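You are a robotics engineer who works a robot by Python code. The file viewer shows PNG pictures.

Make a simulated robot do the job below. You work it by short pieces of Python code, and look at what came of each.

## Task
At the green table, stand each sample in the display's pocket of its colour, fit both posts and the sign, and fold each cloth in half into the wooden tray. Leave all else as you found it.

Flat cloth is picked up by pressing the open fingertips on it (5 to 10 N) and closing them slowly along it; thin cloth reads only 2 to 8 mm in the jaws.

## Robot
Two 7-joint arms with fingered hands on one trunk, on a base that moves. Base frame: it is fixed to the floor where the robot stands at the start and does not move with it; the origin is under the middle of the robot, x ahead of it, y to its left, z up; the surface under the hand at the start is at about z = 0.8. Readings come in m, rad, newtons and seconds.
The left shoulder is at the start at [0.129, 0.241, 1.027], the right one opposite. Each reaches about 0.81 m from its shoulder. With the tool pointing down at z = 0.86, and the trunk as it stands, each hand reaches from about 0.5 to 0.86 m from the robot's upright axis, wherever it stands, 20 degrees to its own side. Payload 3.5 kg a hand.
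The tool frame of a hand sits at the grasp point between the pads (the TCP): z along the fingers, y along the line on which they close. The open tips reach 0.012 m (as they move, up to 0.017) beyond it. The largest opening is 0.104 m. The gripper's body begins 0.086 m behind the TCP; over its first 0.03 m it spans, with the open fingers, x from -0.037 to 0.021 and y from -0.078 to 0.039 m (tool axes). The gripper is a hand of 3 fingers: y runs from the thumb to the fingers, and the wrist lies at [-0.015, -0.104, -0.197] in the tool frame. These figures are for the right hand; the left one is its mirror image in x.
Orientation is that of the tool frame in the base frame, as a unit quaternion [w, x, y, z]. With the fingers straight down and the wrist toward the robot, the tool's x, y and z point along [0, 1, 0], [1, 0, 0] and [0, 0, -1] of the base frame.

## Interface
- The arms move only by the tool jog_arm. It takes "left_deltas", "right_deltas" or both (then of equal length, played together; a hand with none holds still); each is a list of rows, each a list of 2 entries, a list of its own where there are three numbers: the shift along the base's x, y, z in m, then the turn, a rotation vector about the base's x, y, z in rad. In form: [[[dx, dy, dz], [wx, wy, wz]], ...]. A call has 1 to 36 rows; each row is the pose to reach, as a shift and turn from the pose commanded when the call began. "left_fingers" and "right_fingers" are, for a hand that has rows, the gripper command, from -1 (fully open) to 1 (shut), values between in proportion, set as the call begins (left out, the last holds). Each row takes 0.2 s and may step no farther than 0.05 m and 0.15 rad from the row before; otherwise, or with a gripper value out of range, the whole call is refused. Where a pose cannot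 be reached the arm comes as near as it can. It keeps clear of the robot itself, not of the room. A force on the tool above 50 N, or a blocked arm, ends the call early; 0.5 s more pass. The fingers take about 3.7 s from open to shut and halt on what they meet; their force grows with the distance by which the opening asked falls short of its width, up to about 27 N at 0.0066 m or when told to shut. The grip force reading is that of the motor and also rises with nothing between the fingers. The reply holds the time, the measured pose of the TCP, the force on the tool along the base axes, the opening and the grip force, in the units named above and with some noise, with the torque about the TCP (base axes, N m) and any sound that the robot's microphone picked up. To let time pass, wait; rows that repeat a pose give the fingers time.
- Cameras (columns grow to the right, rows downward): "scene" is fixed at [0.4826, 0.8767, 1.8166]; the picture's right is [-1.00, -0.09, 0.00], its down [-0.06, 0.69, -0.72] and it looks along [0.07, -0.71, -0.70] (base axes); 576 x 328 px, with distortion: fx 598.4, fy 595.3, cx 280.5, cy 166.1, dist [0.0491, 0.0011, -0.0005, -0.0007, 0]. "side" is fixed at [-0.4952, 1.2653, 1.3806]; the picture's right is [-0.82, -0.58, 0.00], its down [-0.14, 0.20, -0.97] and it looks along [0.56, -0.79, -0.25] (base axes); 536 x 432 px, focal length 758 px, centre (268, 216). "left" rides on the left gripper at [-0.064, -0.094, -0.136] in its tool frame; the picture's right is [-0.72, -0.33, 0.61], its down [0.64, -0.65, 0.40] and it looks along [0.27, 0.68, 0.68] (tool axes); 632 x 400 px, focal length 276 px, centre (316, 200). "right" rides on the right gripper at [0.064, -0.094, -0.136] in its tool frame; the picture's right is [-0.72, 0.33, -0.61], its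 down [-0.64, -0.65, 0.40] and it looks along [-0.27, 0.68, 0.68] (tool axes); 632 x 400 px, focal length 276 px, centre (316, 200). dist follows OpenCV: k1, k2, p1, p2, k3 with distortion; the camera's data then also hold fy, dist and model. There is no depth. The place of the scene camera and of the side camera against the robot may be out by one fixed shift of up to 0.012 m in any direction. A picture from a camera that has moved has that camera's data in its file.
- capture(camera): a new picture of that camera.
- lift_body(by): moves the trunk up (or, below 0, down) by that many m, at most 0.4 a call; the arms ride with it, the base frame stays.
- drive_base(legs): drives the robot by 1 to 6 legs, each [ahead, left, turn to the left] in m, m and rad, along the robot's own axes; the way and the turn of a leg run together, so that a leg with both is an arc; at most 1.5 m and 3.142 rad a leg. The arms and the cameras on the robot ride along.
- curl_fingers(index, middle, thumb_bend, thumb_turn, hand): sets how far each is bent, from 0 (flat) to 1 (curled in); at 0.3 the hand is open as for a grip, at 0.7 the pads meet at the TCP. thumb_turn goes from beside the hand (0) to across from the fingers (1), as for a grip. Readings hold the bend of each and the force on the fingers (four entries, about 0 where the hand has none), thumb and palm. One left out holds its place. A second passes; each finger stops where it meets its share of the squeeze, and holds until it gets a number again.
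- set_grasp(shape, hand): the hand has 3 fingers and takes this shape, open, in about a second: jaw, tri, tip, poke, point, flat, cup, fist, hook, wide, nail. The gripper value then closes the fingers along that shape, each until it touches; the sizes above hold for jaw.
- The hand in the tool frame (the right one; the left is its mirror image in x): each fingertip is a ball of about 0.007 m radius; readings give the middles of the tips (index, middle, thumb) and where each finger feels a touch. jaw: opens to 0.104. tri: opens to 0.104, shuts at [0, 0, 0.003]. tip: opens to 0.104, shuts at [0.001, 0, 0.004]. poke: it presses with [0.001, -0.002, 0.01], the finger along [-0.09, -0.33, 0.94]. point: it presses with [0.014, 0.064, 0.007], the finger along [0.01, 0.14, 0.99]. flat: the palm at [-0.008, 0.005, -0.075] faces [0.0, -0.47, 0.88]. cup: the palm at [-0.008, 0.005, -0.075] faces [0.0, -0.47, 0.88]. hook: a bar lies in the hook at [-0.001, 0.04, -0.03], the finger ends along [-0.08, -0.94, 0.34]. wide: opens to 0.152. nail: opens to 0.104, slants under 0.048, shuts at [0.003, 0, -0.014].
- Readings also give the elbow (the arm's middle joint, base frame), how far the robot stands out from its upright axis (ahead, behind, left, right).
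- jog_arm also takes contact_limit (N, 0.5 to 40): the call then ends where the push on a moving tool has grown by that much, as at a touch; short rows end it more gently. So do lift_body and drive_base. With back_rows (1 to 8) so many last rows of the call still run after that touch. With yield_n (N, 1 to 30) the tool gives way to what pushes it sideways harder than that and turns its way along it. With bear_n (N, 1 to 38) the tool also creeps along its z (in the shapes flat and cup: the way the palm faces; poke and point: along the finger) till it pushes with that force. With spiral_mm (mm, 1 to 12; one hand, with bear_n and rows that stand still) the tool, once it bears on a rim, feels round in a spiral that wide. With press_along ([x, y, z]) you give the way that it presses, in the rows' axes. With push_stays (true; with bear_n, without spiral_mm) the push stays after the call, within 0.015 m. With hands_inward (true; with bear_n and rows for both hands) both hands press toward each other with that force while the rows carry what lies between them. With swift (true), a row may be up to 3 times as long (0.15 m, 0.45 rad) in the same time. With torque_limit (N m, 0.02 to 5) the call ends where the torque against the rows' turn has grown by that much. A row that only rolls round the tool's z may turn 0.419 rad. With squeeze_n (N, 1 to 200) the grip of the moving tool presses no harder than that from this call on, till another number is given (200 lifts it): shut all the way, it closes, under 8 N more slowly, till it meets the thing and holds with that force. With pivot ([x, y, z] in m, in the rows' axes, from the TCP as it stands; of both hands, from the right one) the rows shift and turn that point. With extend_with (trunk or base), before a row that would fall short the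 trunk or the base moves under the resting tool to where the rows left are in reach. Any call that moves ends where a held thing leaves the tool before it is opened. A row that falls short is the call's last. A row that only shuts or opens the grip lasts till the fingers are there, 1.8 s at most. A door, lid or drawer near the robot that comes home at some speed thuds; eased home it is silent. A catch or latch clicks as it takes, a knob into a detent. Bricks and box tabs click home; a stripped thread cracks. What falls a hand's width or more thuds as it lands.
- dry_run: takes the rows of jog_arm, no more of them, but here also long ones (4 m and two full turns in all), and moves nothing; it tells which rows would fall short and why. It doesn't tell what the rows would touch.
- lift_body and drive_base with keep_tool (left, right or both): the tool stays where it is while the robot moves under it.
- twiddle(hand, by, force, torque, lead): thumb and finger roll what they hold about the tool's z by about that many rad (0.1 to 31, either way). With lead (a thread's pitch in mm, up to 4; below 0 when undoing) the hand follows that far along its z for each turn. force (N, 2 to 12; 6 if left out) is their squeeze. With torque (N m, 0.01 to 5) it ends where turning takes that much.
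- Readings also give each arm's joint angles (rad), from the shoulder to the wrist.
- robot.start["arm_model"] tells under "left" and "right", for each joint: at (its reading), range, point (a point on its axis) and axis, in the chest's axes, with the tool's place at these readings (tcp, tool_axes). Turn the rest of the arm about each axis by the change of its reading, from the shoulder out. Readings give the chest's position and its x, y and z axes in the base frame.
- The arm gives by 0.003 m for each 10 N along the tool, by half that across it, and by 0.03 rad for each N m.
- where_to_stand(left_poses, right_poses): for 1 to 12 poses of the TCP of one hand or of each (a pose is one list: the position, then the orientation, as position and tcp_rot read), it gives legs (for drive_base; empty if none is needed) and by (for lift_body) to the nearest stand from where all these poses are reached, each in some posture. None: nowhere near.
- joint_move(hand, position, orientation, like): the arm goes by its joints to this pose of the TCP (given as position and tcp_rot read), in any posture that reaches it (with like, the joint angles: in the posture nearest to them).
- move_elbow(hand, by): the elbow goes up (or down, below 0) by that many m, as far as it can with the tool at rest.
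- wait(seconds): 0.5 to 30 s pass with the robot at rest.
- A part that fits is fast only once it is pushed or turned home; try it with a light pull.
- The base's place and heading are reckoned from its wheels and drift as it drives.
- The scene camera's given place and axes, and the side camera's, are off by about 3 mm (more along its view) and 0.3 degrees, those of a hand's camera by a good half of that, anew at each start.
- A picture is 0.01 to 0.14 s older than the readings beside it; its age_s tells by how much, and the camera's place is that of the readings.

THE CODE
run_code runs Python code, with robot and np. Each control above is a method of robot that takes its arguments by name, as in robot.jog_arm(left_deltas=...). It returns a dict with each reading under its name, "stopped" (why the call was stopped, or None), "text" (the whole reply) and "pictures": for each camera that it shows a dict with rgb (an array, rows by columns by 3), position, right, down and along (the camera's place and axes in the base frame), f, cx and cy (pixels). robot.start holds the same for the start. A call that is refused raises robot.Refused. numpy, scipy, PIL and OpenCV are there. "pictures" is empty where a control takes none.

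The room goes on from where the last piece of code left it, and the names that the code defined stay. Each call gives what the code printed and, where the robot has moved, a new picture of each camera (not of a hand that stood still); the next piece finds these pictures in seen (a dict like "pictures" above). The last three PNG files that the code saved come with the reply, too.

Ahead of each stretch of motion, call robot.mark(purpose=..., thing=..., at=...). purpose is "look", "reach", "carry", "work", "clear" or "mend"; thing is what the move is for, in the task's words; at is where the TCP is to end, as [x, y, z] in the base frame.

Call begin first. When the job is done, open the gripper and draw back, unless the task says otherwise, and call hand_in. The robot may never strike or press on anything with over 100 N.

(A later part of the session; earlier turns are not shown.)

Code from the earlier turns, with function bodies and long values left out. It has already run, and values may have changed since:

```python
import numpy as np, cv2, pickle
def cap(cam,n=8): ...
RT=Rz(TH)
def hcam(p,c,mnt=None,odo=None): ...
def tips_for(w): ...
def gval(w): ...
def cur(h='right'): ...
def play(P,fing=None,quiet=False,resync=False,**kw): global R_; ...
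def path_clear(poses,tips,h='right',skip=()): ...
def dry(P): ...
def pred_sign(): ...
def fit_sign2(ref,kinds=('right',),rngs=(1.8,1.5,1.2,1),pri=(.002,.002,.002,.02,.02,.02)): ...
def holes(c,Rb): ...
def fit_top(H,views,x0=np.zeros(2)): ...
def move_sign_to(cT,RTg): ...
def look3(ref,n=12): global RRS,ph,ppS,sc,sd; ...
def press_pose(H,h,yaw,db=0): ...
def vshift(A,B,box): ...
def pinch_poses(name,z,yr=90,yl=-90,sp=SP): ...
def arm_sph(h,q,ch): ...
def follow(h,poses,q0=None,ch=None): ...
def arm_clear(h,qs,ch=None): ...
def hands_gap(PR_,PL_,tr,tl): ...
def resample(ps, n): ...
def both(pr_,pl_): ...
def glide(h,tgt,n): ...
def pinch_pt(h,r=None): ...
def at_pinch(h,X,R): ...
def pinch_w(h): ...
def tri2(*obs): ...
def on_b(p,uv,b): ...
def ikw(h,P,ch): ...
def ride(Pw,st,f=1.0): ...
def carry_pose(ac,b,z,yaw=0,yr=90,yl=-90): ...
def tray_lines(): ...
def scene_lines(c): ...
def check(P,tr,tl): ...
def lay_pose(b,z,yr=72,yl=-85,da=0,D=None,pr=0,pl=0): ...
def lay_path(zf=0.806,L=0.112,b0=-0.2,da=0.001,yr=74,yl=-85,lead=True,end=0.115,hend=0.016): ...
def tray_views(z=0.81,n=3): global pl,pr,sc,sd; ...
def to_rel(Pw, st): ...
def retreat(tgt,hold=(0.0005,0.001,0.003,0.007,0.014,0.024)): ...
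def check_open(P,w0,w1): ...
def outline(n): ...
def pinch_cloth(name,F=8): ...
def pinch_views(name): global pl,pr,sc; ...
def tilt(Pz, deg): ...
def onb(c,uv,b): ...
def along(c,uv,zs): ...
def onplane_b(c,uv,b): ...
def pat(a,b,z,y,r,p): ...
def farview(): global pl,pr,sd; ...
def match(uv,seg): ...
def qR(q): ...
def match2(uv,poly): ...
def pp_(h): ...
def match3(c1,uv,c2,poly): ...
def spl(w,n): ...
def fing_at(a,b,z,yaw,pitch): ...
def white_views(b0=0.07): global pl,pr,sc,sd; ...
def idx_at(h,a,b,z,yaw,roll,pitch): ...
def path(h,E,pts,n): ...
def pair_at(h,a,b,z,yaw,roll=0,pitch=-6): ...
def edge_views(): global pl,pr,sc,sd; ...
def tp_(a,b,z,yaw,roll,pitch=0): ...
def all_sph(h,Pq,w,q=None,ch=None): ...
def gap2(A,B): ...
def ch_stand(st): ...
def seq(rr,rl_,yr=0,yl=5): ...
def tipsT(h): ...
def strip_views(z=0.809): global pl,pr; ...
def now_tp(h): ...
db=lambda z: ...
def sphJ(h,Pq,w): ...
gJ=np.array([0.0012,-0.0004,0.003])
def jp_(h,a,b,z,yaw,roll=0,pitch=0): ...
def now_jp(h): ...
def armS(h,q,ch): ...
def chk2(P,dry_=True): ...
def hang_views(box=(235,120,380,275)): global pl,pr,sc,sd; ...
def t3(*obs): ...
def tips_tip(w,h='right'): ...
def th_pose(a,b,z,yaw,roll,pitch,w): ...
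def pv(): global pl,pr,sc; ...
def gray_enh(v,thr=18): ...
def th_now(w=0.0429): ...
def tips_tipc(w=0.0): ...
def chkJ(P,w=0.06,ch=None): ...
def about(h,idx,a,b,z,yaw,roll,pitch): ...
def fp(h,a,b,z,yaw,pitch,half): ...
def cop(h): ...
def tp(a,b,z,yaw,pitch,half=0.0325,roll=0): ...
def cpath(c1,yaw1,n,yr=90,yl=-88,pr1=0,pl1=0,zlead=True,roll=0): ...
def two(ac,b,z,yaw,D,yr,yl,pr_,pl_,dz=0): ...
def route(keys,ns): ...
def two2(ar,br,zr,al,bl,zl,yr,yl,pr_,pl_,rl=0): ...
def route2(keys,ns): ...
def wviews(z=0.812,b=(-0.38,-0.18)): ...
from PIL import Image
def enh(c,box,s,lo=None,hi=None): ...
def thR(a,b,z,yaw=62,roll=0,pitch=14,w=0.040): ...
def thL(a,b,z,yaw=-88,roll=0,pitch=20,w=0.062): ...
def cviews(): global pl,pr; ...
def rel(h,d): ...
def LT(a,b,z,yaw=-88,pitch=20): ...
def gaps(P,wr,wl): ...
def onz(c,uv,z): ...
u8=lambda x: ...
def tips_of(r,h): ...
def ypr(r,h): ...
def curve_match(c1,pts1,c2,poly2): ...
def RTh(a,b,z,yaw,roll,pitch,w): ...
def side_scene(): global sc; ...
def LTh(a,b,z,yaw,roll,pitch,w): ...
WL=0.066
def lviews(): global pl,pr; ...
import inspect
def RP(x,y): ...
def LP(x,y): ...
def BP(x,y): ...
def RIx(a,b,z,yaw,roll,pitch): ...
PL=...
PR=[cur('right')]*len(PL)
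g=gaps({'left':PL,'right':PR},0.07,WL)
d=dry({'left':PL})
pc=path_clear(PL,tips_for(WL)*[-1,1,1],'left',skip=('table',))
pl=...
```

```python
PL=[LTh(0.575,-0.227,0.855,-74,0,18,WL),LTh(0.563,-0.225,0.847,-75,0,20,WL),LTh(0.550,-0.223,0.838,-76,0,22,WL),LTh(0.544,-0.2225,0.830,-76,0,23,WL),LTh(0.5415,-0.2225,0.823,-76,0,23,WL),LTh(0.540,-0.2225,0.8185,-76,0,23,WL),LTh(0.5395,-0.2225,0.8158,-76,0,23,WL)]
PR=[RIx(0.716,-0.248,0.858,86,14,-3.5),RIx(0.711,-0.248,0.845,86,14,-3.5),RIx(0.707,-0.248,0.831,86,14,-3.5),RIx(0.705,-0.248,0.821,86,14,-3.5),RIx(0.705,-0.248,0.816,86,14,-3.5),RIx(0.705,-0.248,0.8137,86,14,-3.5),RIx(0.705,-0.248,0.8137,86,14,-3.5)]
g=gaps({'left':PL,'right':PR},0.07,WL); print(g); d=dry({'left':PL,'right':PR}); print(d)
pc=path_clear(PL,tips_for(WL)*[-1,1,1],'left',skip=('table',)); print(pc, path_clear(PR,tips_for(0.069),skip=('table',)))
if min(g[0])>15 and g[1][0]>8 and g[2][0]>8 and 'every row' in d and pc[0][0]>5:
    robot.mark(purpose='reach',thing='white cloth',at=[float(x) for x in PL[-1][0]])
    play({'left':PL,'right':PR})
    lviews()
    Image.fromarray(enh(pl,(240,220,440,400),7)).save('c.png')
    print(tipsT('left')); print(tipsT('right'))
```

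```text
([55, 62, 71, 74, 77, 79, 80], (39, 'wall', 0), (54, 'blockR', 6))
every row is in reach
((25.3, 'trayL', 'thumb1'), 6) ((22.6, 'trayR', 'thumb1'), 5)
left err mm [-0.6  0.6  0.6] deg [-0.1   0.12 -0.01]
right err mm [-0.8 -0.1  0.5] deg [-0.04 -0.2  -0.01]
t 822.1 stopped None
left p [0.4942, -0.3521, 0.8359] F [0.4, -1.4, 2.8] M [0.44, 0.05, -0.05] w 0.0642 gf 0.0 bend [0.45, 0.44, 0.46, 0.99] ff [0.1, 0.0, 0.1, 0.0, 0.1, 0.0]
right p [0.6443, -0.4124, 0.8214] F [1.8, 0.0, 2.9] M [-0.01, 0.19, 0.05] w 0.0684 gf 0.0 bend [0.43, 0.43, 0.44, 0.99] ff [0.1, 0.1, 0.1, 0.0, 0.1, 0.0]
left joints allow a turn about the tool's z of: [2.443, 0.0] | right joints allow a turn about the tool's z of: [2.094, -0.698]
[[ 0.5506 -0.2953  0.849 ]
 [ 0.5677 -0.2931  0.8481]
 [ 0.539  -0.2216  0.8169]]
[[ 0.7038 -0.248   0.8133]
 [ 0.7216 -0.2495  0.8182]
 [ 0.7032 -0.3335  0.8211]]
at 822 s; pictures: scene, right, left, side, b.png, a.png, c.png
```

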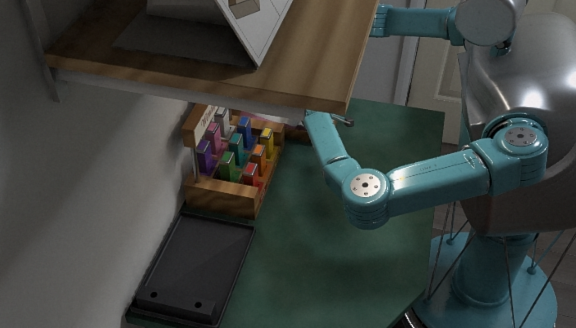

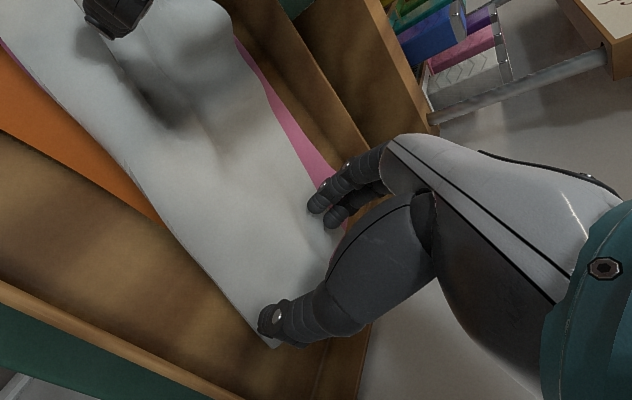

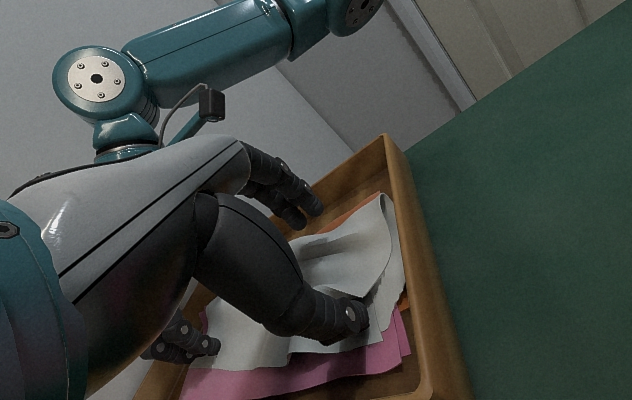

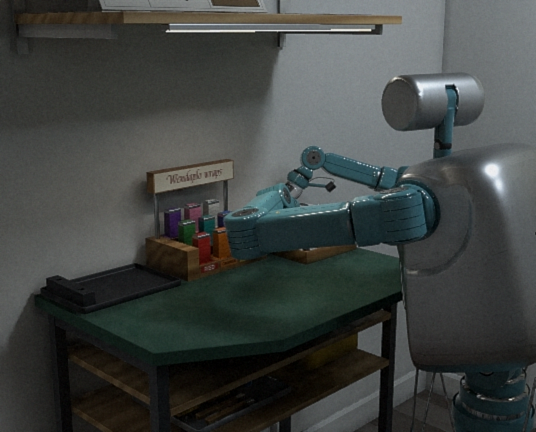

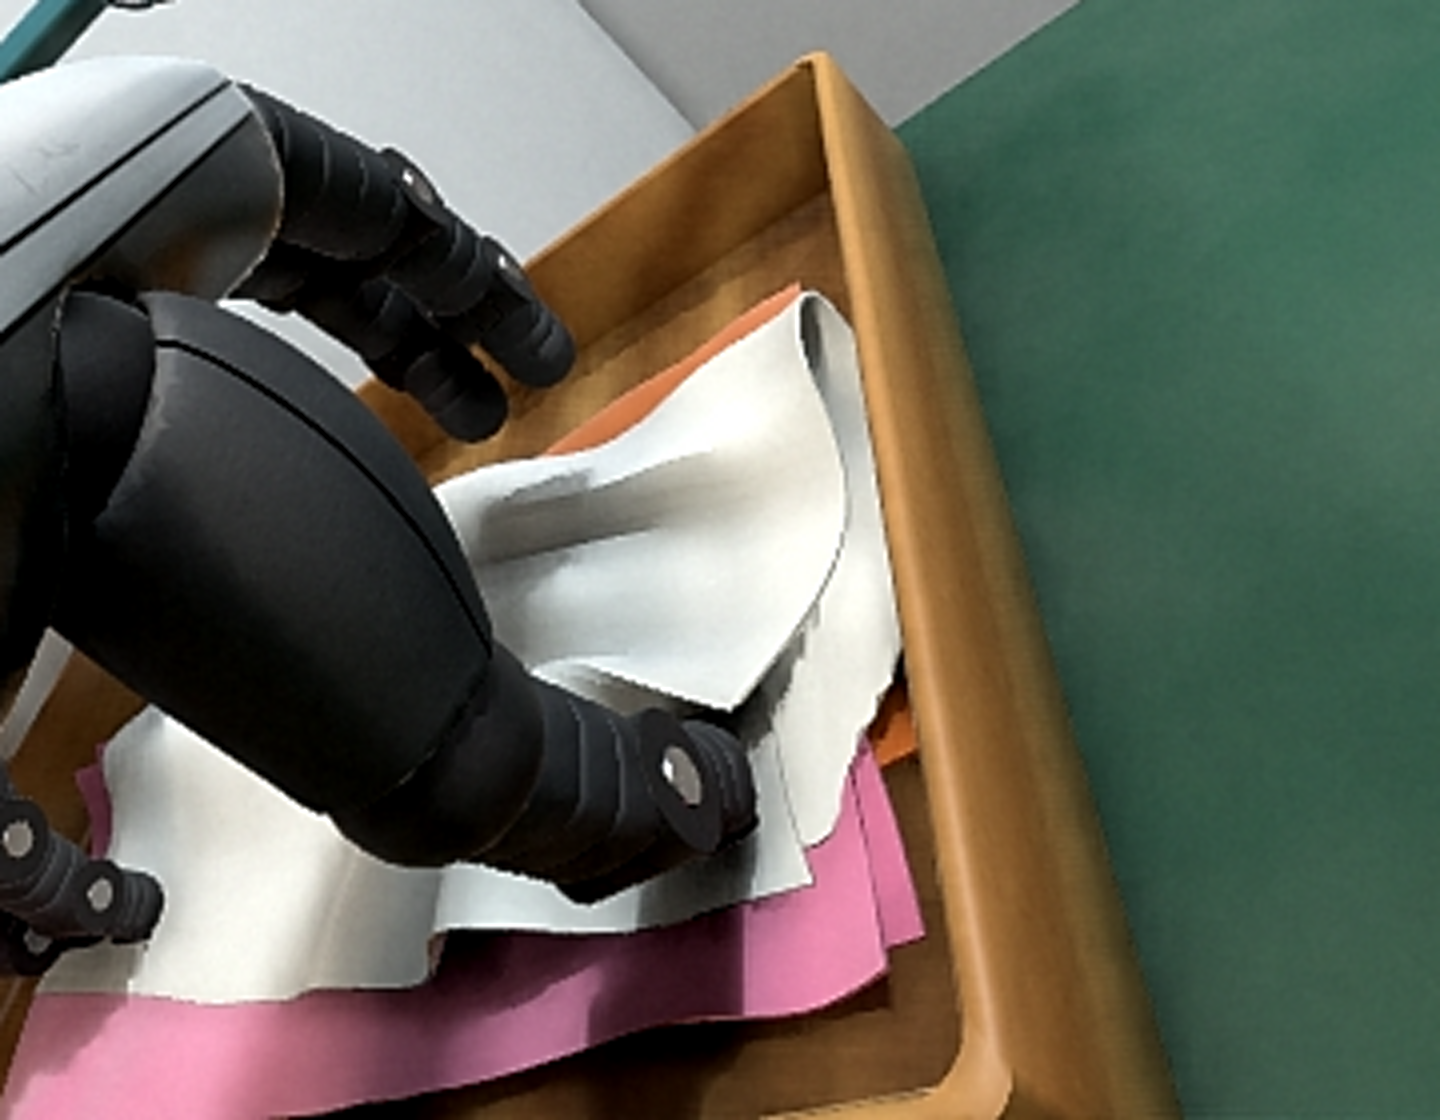

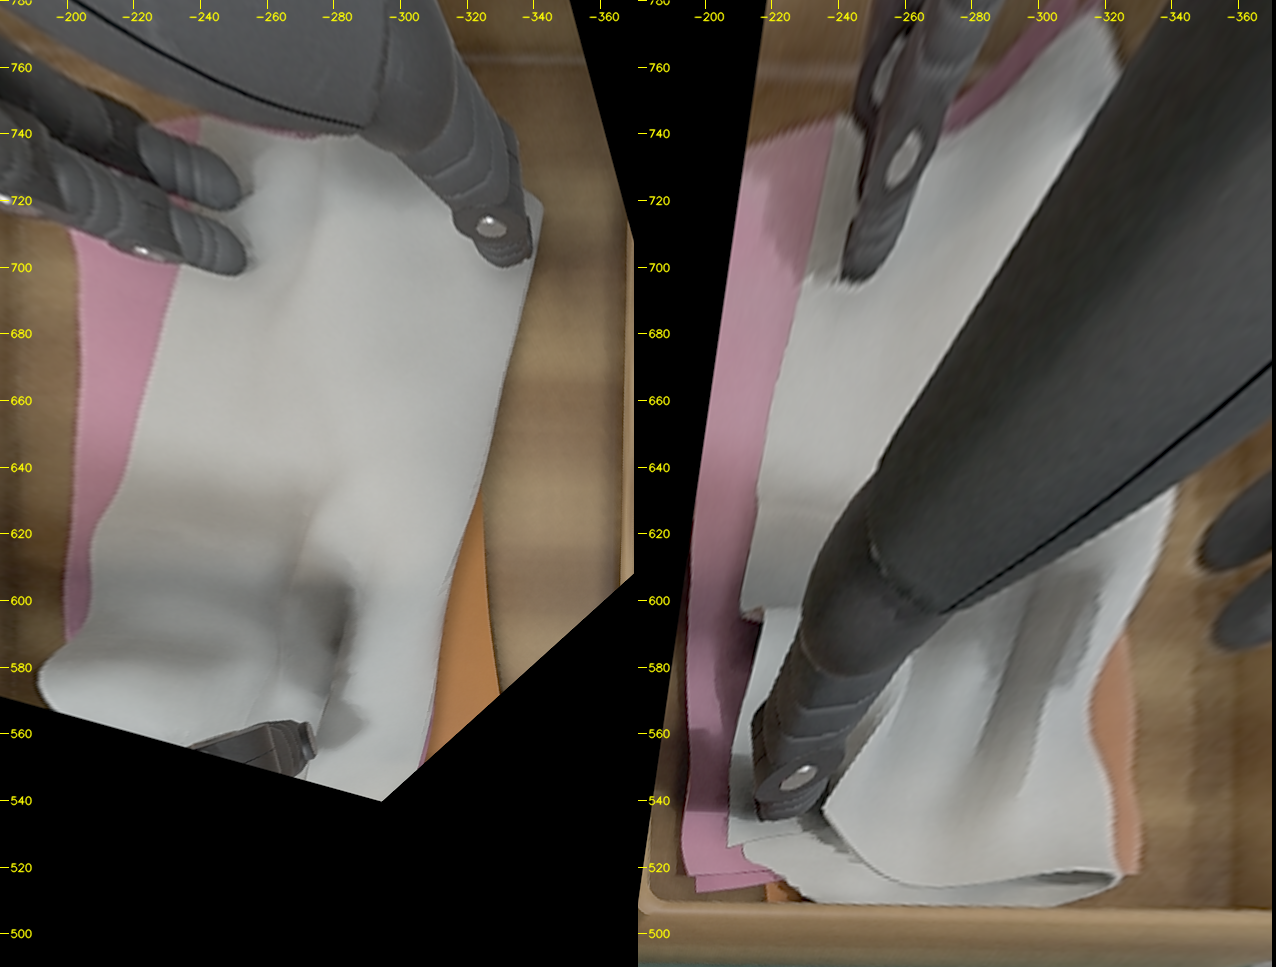

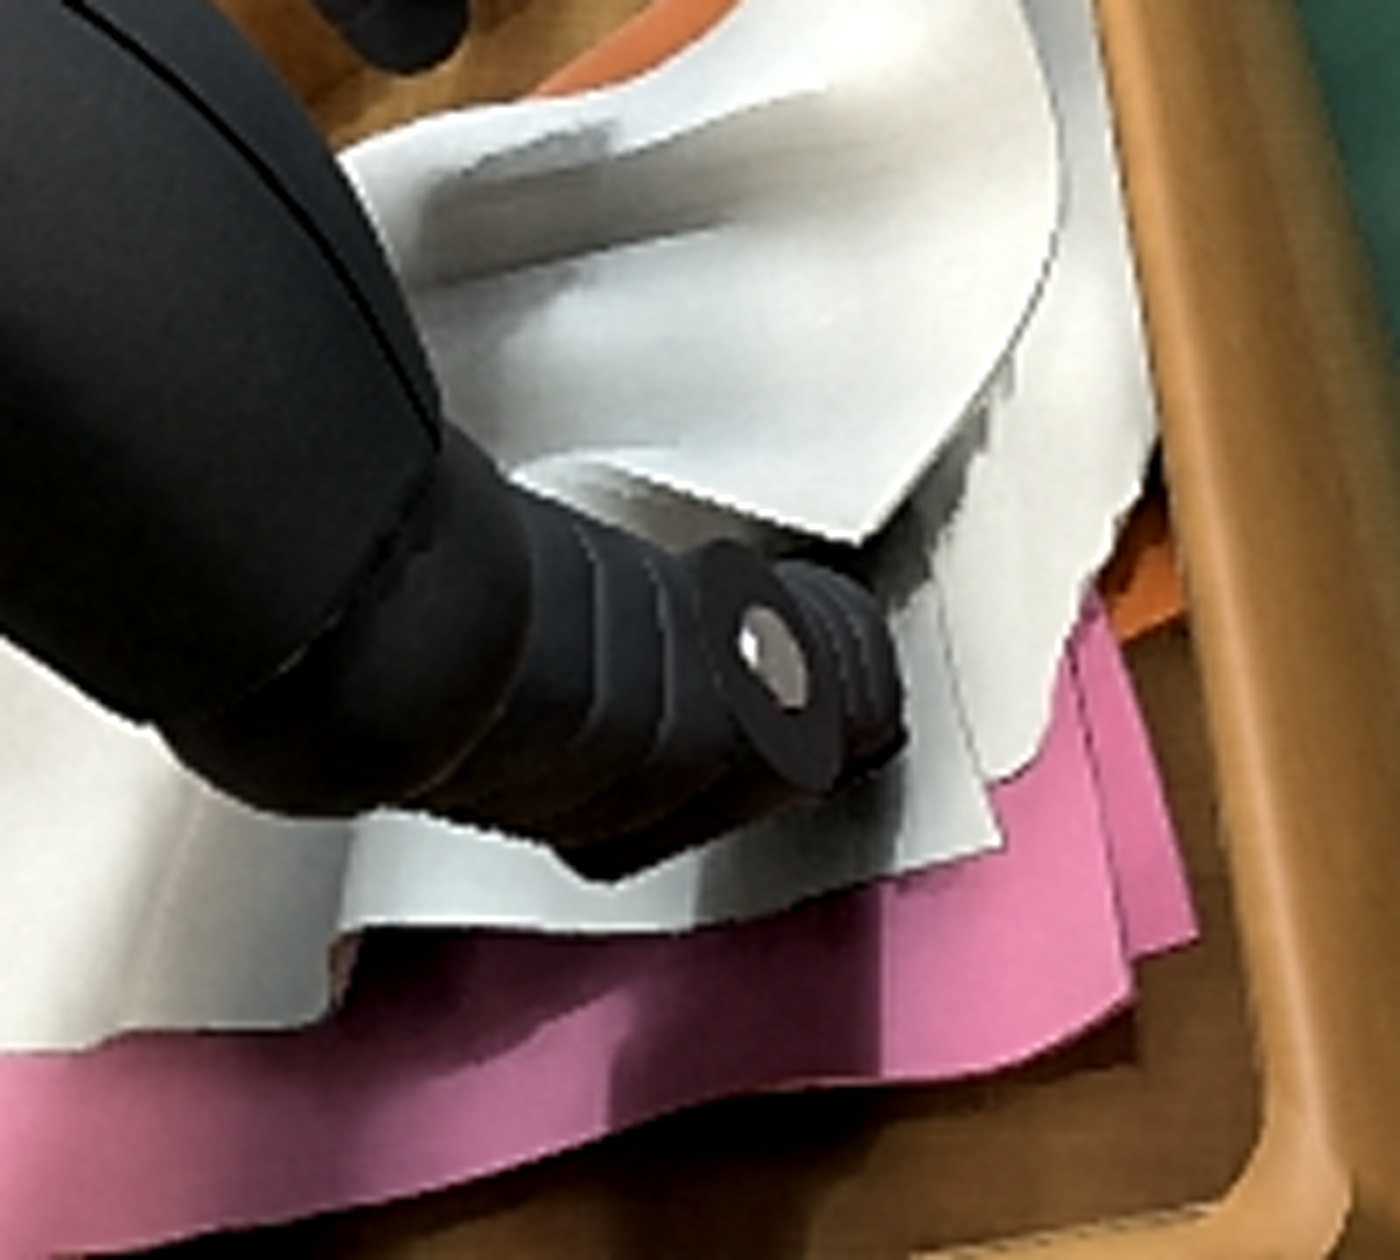

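```python
Z=0.8161
u=[0.1,0.35,0.65,0.9,1.0]
PL=[LTh(0.5395-0.009*x,-0.2225-0.007*x,Z,-76,0,23,WL) for x in u]
PR=[RIx(0.705+0.009*x,-0.248,0.8133,86,14,-3.5) for x in u]
robot.mark(purpose='work',thing='white cloth',at=[float(x) for x in PL[-1][0]])
play({'left':PL,'right':PR},{'right':gval(0.070)})
lviews()
Image.fromarray(enh(pl,(240,220,440,400),7)).save('c.png')
print(tipsT('left')); print(tipsT('right'))
```

```text
left err mm [-1.   0.1  0.6] deg [-0.1   0.1  -0.12]
right err mm [-1.8  0.4  0.9] deg [ 0.07 -0.1   0.11]
t 823.6 stopped None
left p [0.4837, -0.3579, 0.8362] F [1.0, -1.6, 1.8] M [0.37, 0.08, -0.12] w 0.0639 gf 0.1 bend [0.45, 0.44, 0.46, 1.0] ff [0.0, 0.0, 0.0, 0.1, 0.1, 0.0]
right p [0.6521, -0.4135, 0.8214] F [-0.7, 0.7, 3.1] M [-0.04, 0.09, 0.04] w 0.0684 gf 0.0 bend [0.43, 0.43, 0.44, 0.99] ff [0.0, 0.0, 0.1, 0.0, 0.0, 0.1]
left joints allow a turn about the tool's z of: [2.618, 0.0] | right joints allow a turn about the tool's z of: [1.92, -0.698]
[[ 0.5412 -0.3028  0.8493]
 [ 0.5583 -0.3006  0.8484]
 [ 0.5297 -0.2291  0.8172]]
[[ 0.7116 -0.2477  0.8134]
 [ 0.7294 -0.2492  0.8183]
 [ 0.7111 -0.3333  0.821 ]]
at 824 s; pictures: scene, right, left, side, b.png, a.png, c.png
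```

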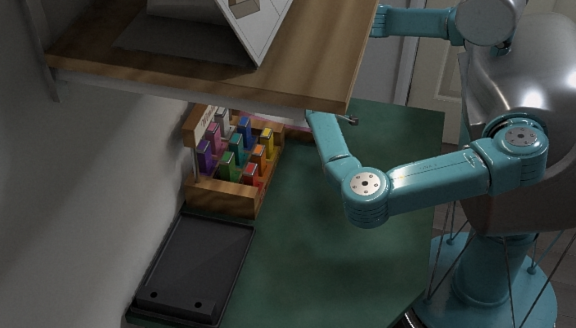

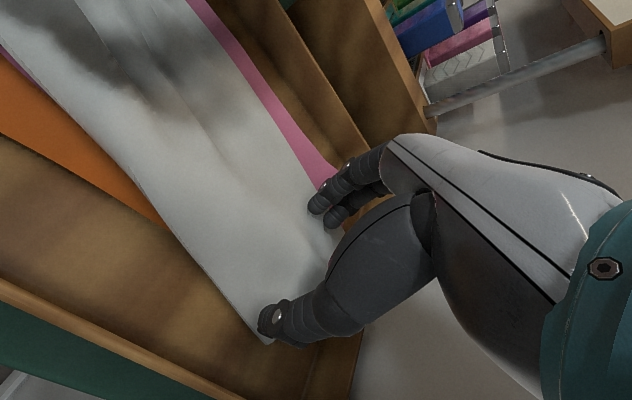

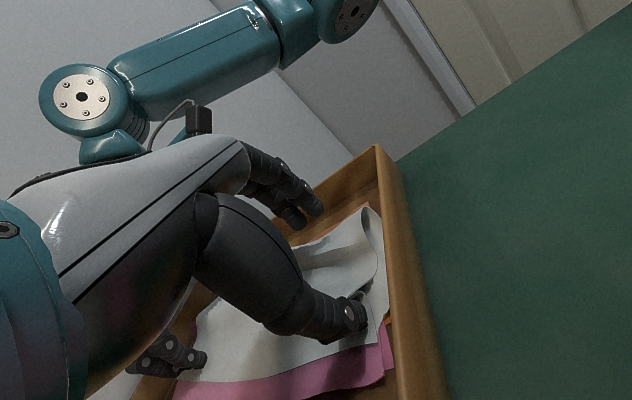

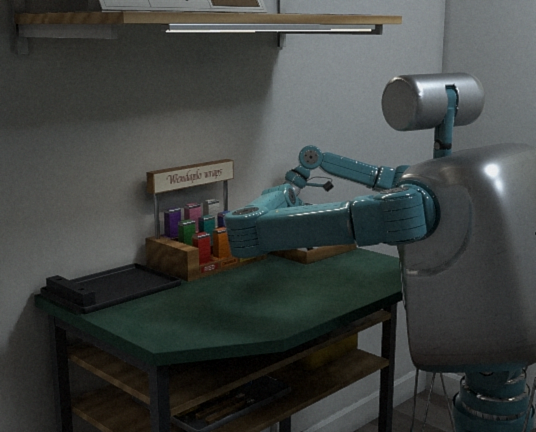

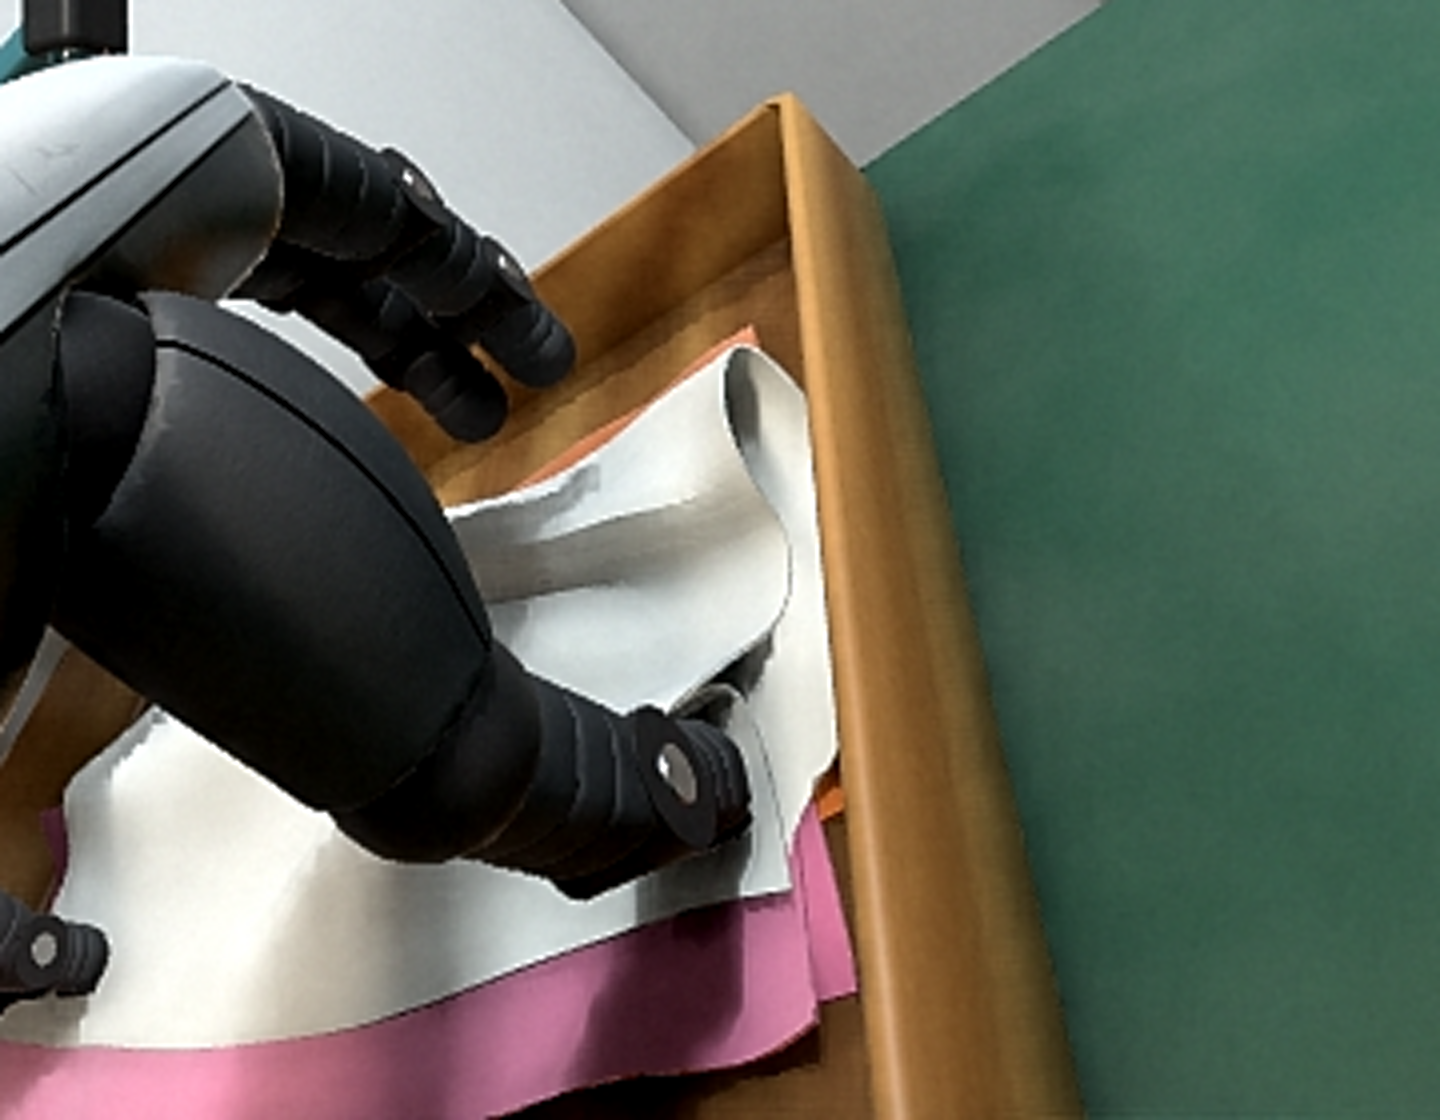

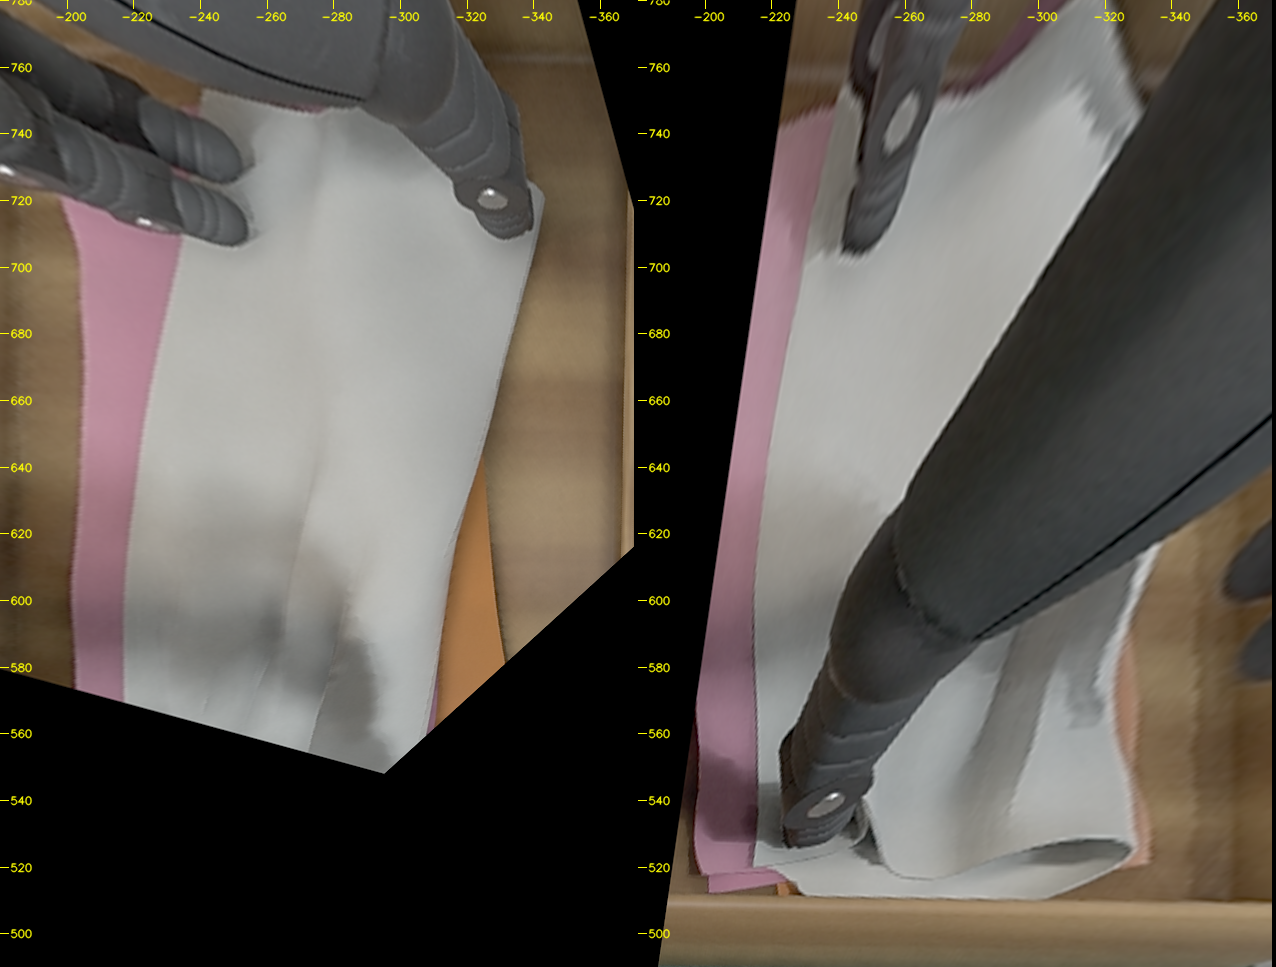

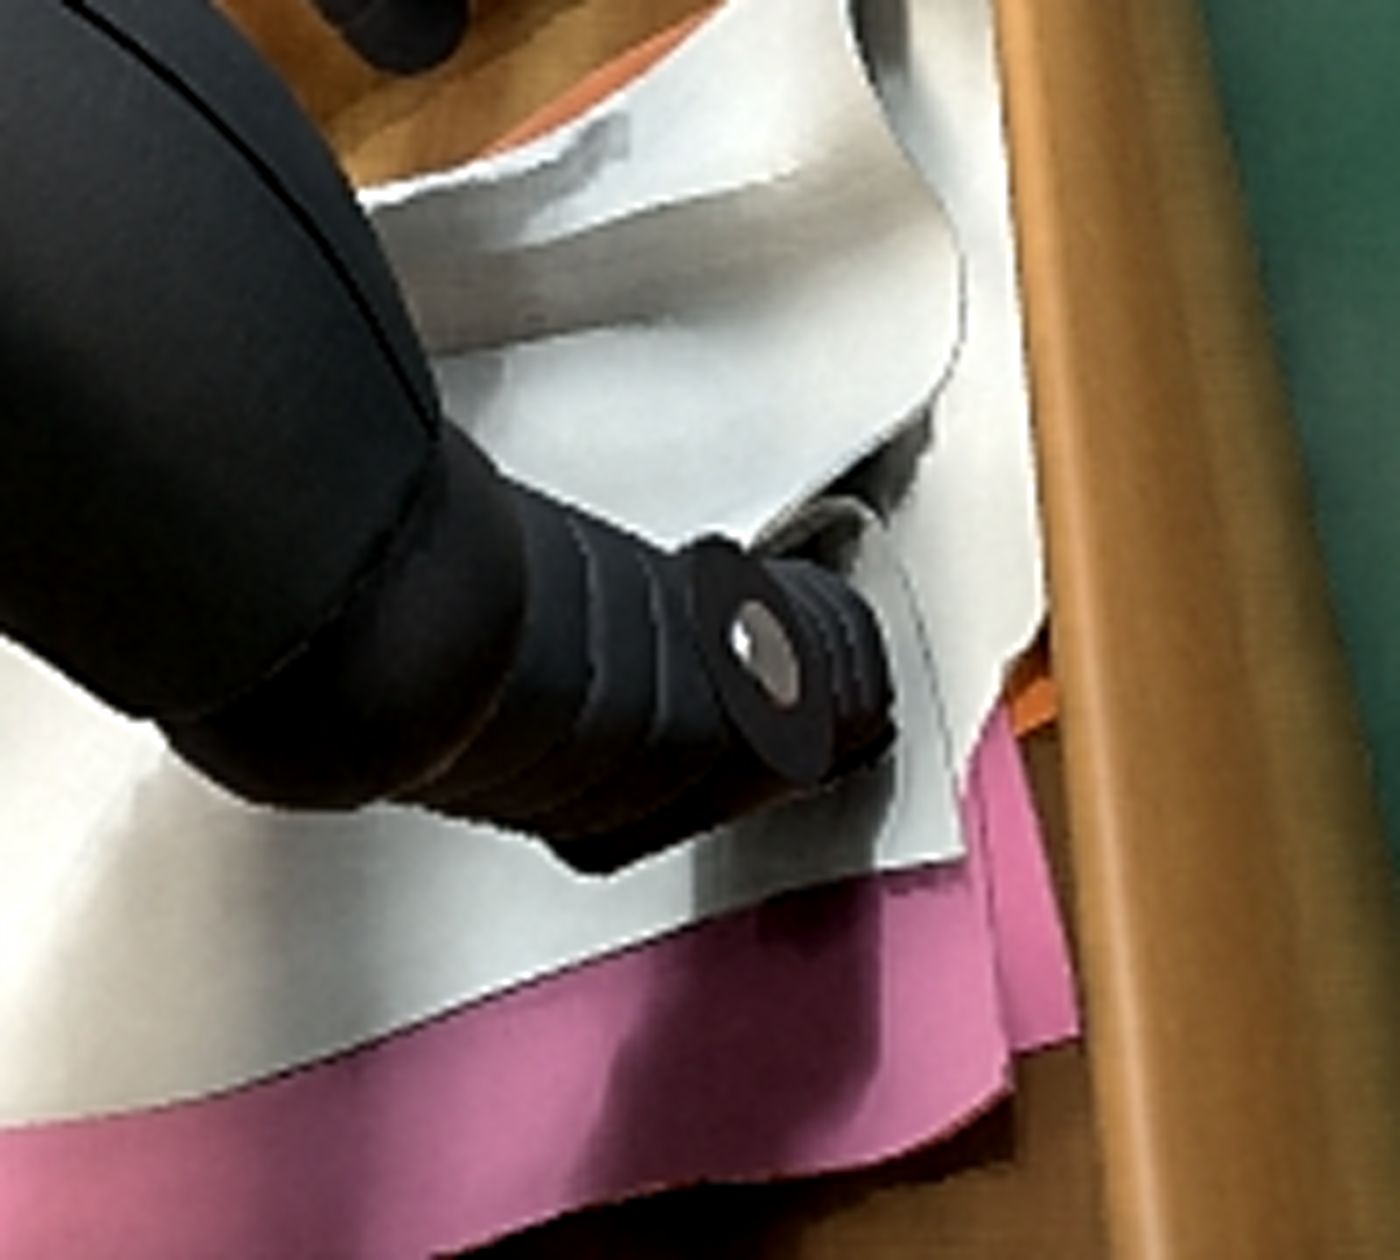

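```python
PL=[LTh(0.5305,-0.229,0.820,-76,0,23,WL),LTh(0.531,-0.227,0.829,-76,0,23,WL),LTh(0.536,-0.224,0.843,-76,0,22,WL),LTh(0.550,-0.222,0.856,-75,0,20,WL),LTh(0.568,-0.221,0.864,-74,0,18,WL),LTh(0.580,-0.220,0.868,-74,0,17,WL),LTh(0.583,-0.220,0.869,-74,0,17,WL)]
PR=[RIx(0.714,-0.248,0.8133,86,14,-3.5),RIx(0.714,-0.248,0.818,86,14,-3.5),RIx(0.714,-0.248,0.830,86,14,-3.5),RIx(0.714,-0.250,0.848,86,14,-3.5),RIx(0.714,-0.254,0.866,86,14,-3.5),RIx(0.714,-0.258,0.878,86,14,-3.5),RIx(0.714,-0.260,0.882,86,14,-3.5)]
g=gaps({'left':PL,'right':PR},0.07,WL); print(g); d=dry({'left':PL,'right':PR}); print(d)
pc=path_clear(PL,tips_for(WL)*[-1,1,1],'left',skip=('table',)); print(pc, path_clear(PR,tips_for(0.069),skip=('table',)))
if min(g[0])>15 and g[1][0]>8 and g[2][0]>8 and 'every row' in d and pc[0][0]>5:
    robot.mark(purpose='clear',thing='white cloth',at=[float(x) for x in PL[-1][0]])
    play({'left':PL,'right':PR})
    lviews()
    pl=hcam(cap('left',25),'left')
    Image.fromarray(enh(pl,(380,180,560,380),7)).save('c.png')
    print(tipsT('left')); print(tipsT('right'))
```

```text
([80, 80, 78, 76, 61, 52, 50], (41, 'wall', 0), (63, 'blockR', 0))
every row is in reach
((20.6, 'trayF', 'thumb1'), 0) ((22.6, 'trayR', 'thumb1'), 0)
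left err mm [-0.8 -0.1  0.9] deg [-0.03 -0.14 -0.03]
right err mm [-1.2 -0.4  0.4] deg [-0.14 -0.07 -0.03]
t 825.5 stopped None
left p [0.5387, -0.3595, 0.8856] F [-0.1, -1.6, 0.6] M [0.25, 0.01, -0.02] w 0.0645 gf 0.1 bend [0.45, 0.44, 0.46, 0.99] ff [0.0, 0.0, 0.0, 0.0, 0.0, 0.0]
right p [0.6507, -0.4261, 0.8896] F [1.4, 0.3, -0.5] M [-0.03, 0.13, 0.04] w 0.0684 gf 0.0 bend [0.43, 0.43, 0.44, 0.99] ff [0.0, 0.0, 0.0, 0.0, 0.0, 0.0]
left joints allow a turn about the tool's z of: [1.047, -0.349] | right joints allow a turn about the tool's z of: [3.142, -0.698]
[[ 0.5973 -0.2959  0.8945]
 [ 0.6143 -0.293   0.8936]
 [ 0.5825 -0.2198  0.8705]]
[[ 0.7125 -0.2604  0.8814]
 [ 0.7302 -0.2619  0.8863]
 [ 0.7118 -0.3459  0.8894]]
at 826 s; pictures: scene, right, left, side, b.png, a.png, c.png
```

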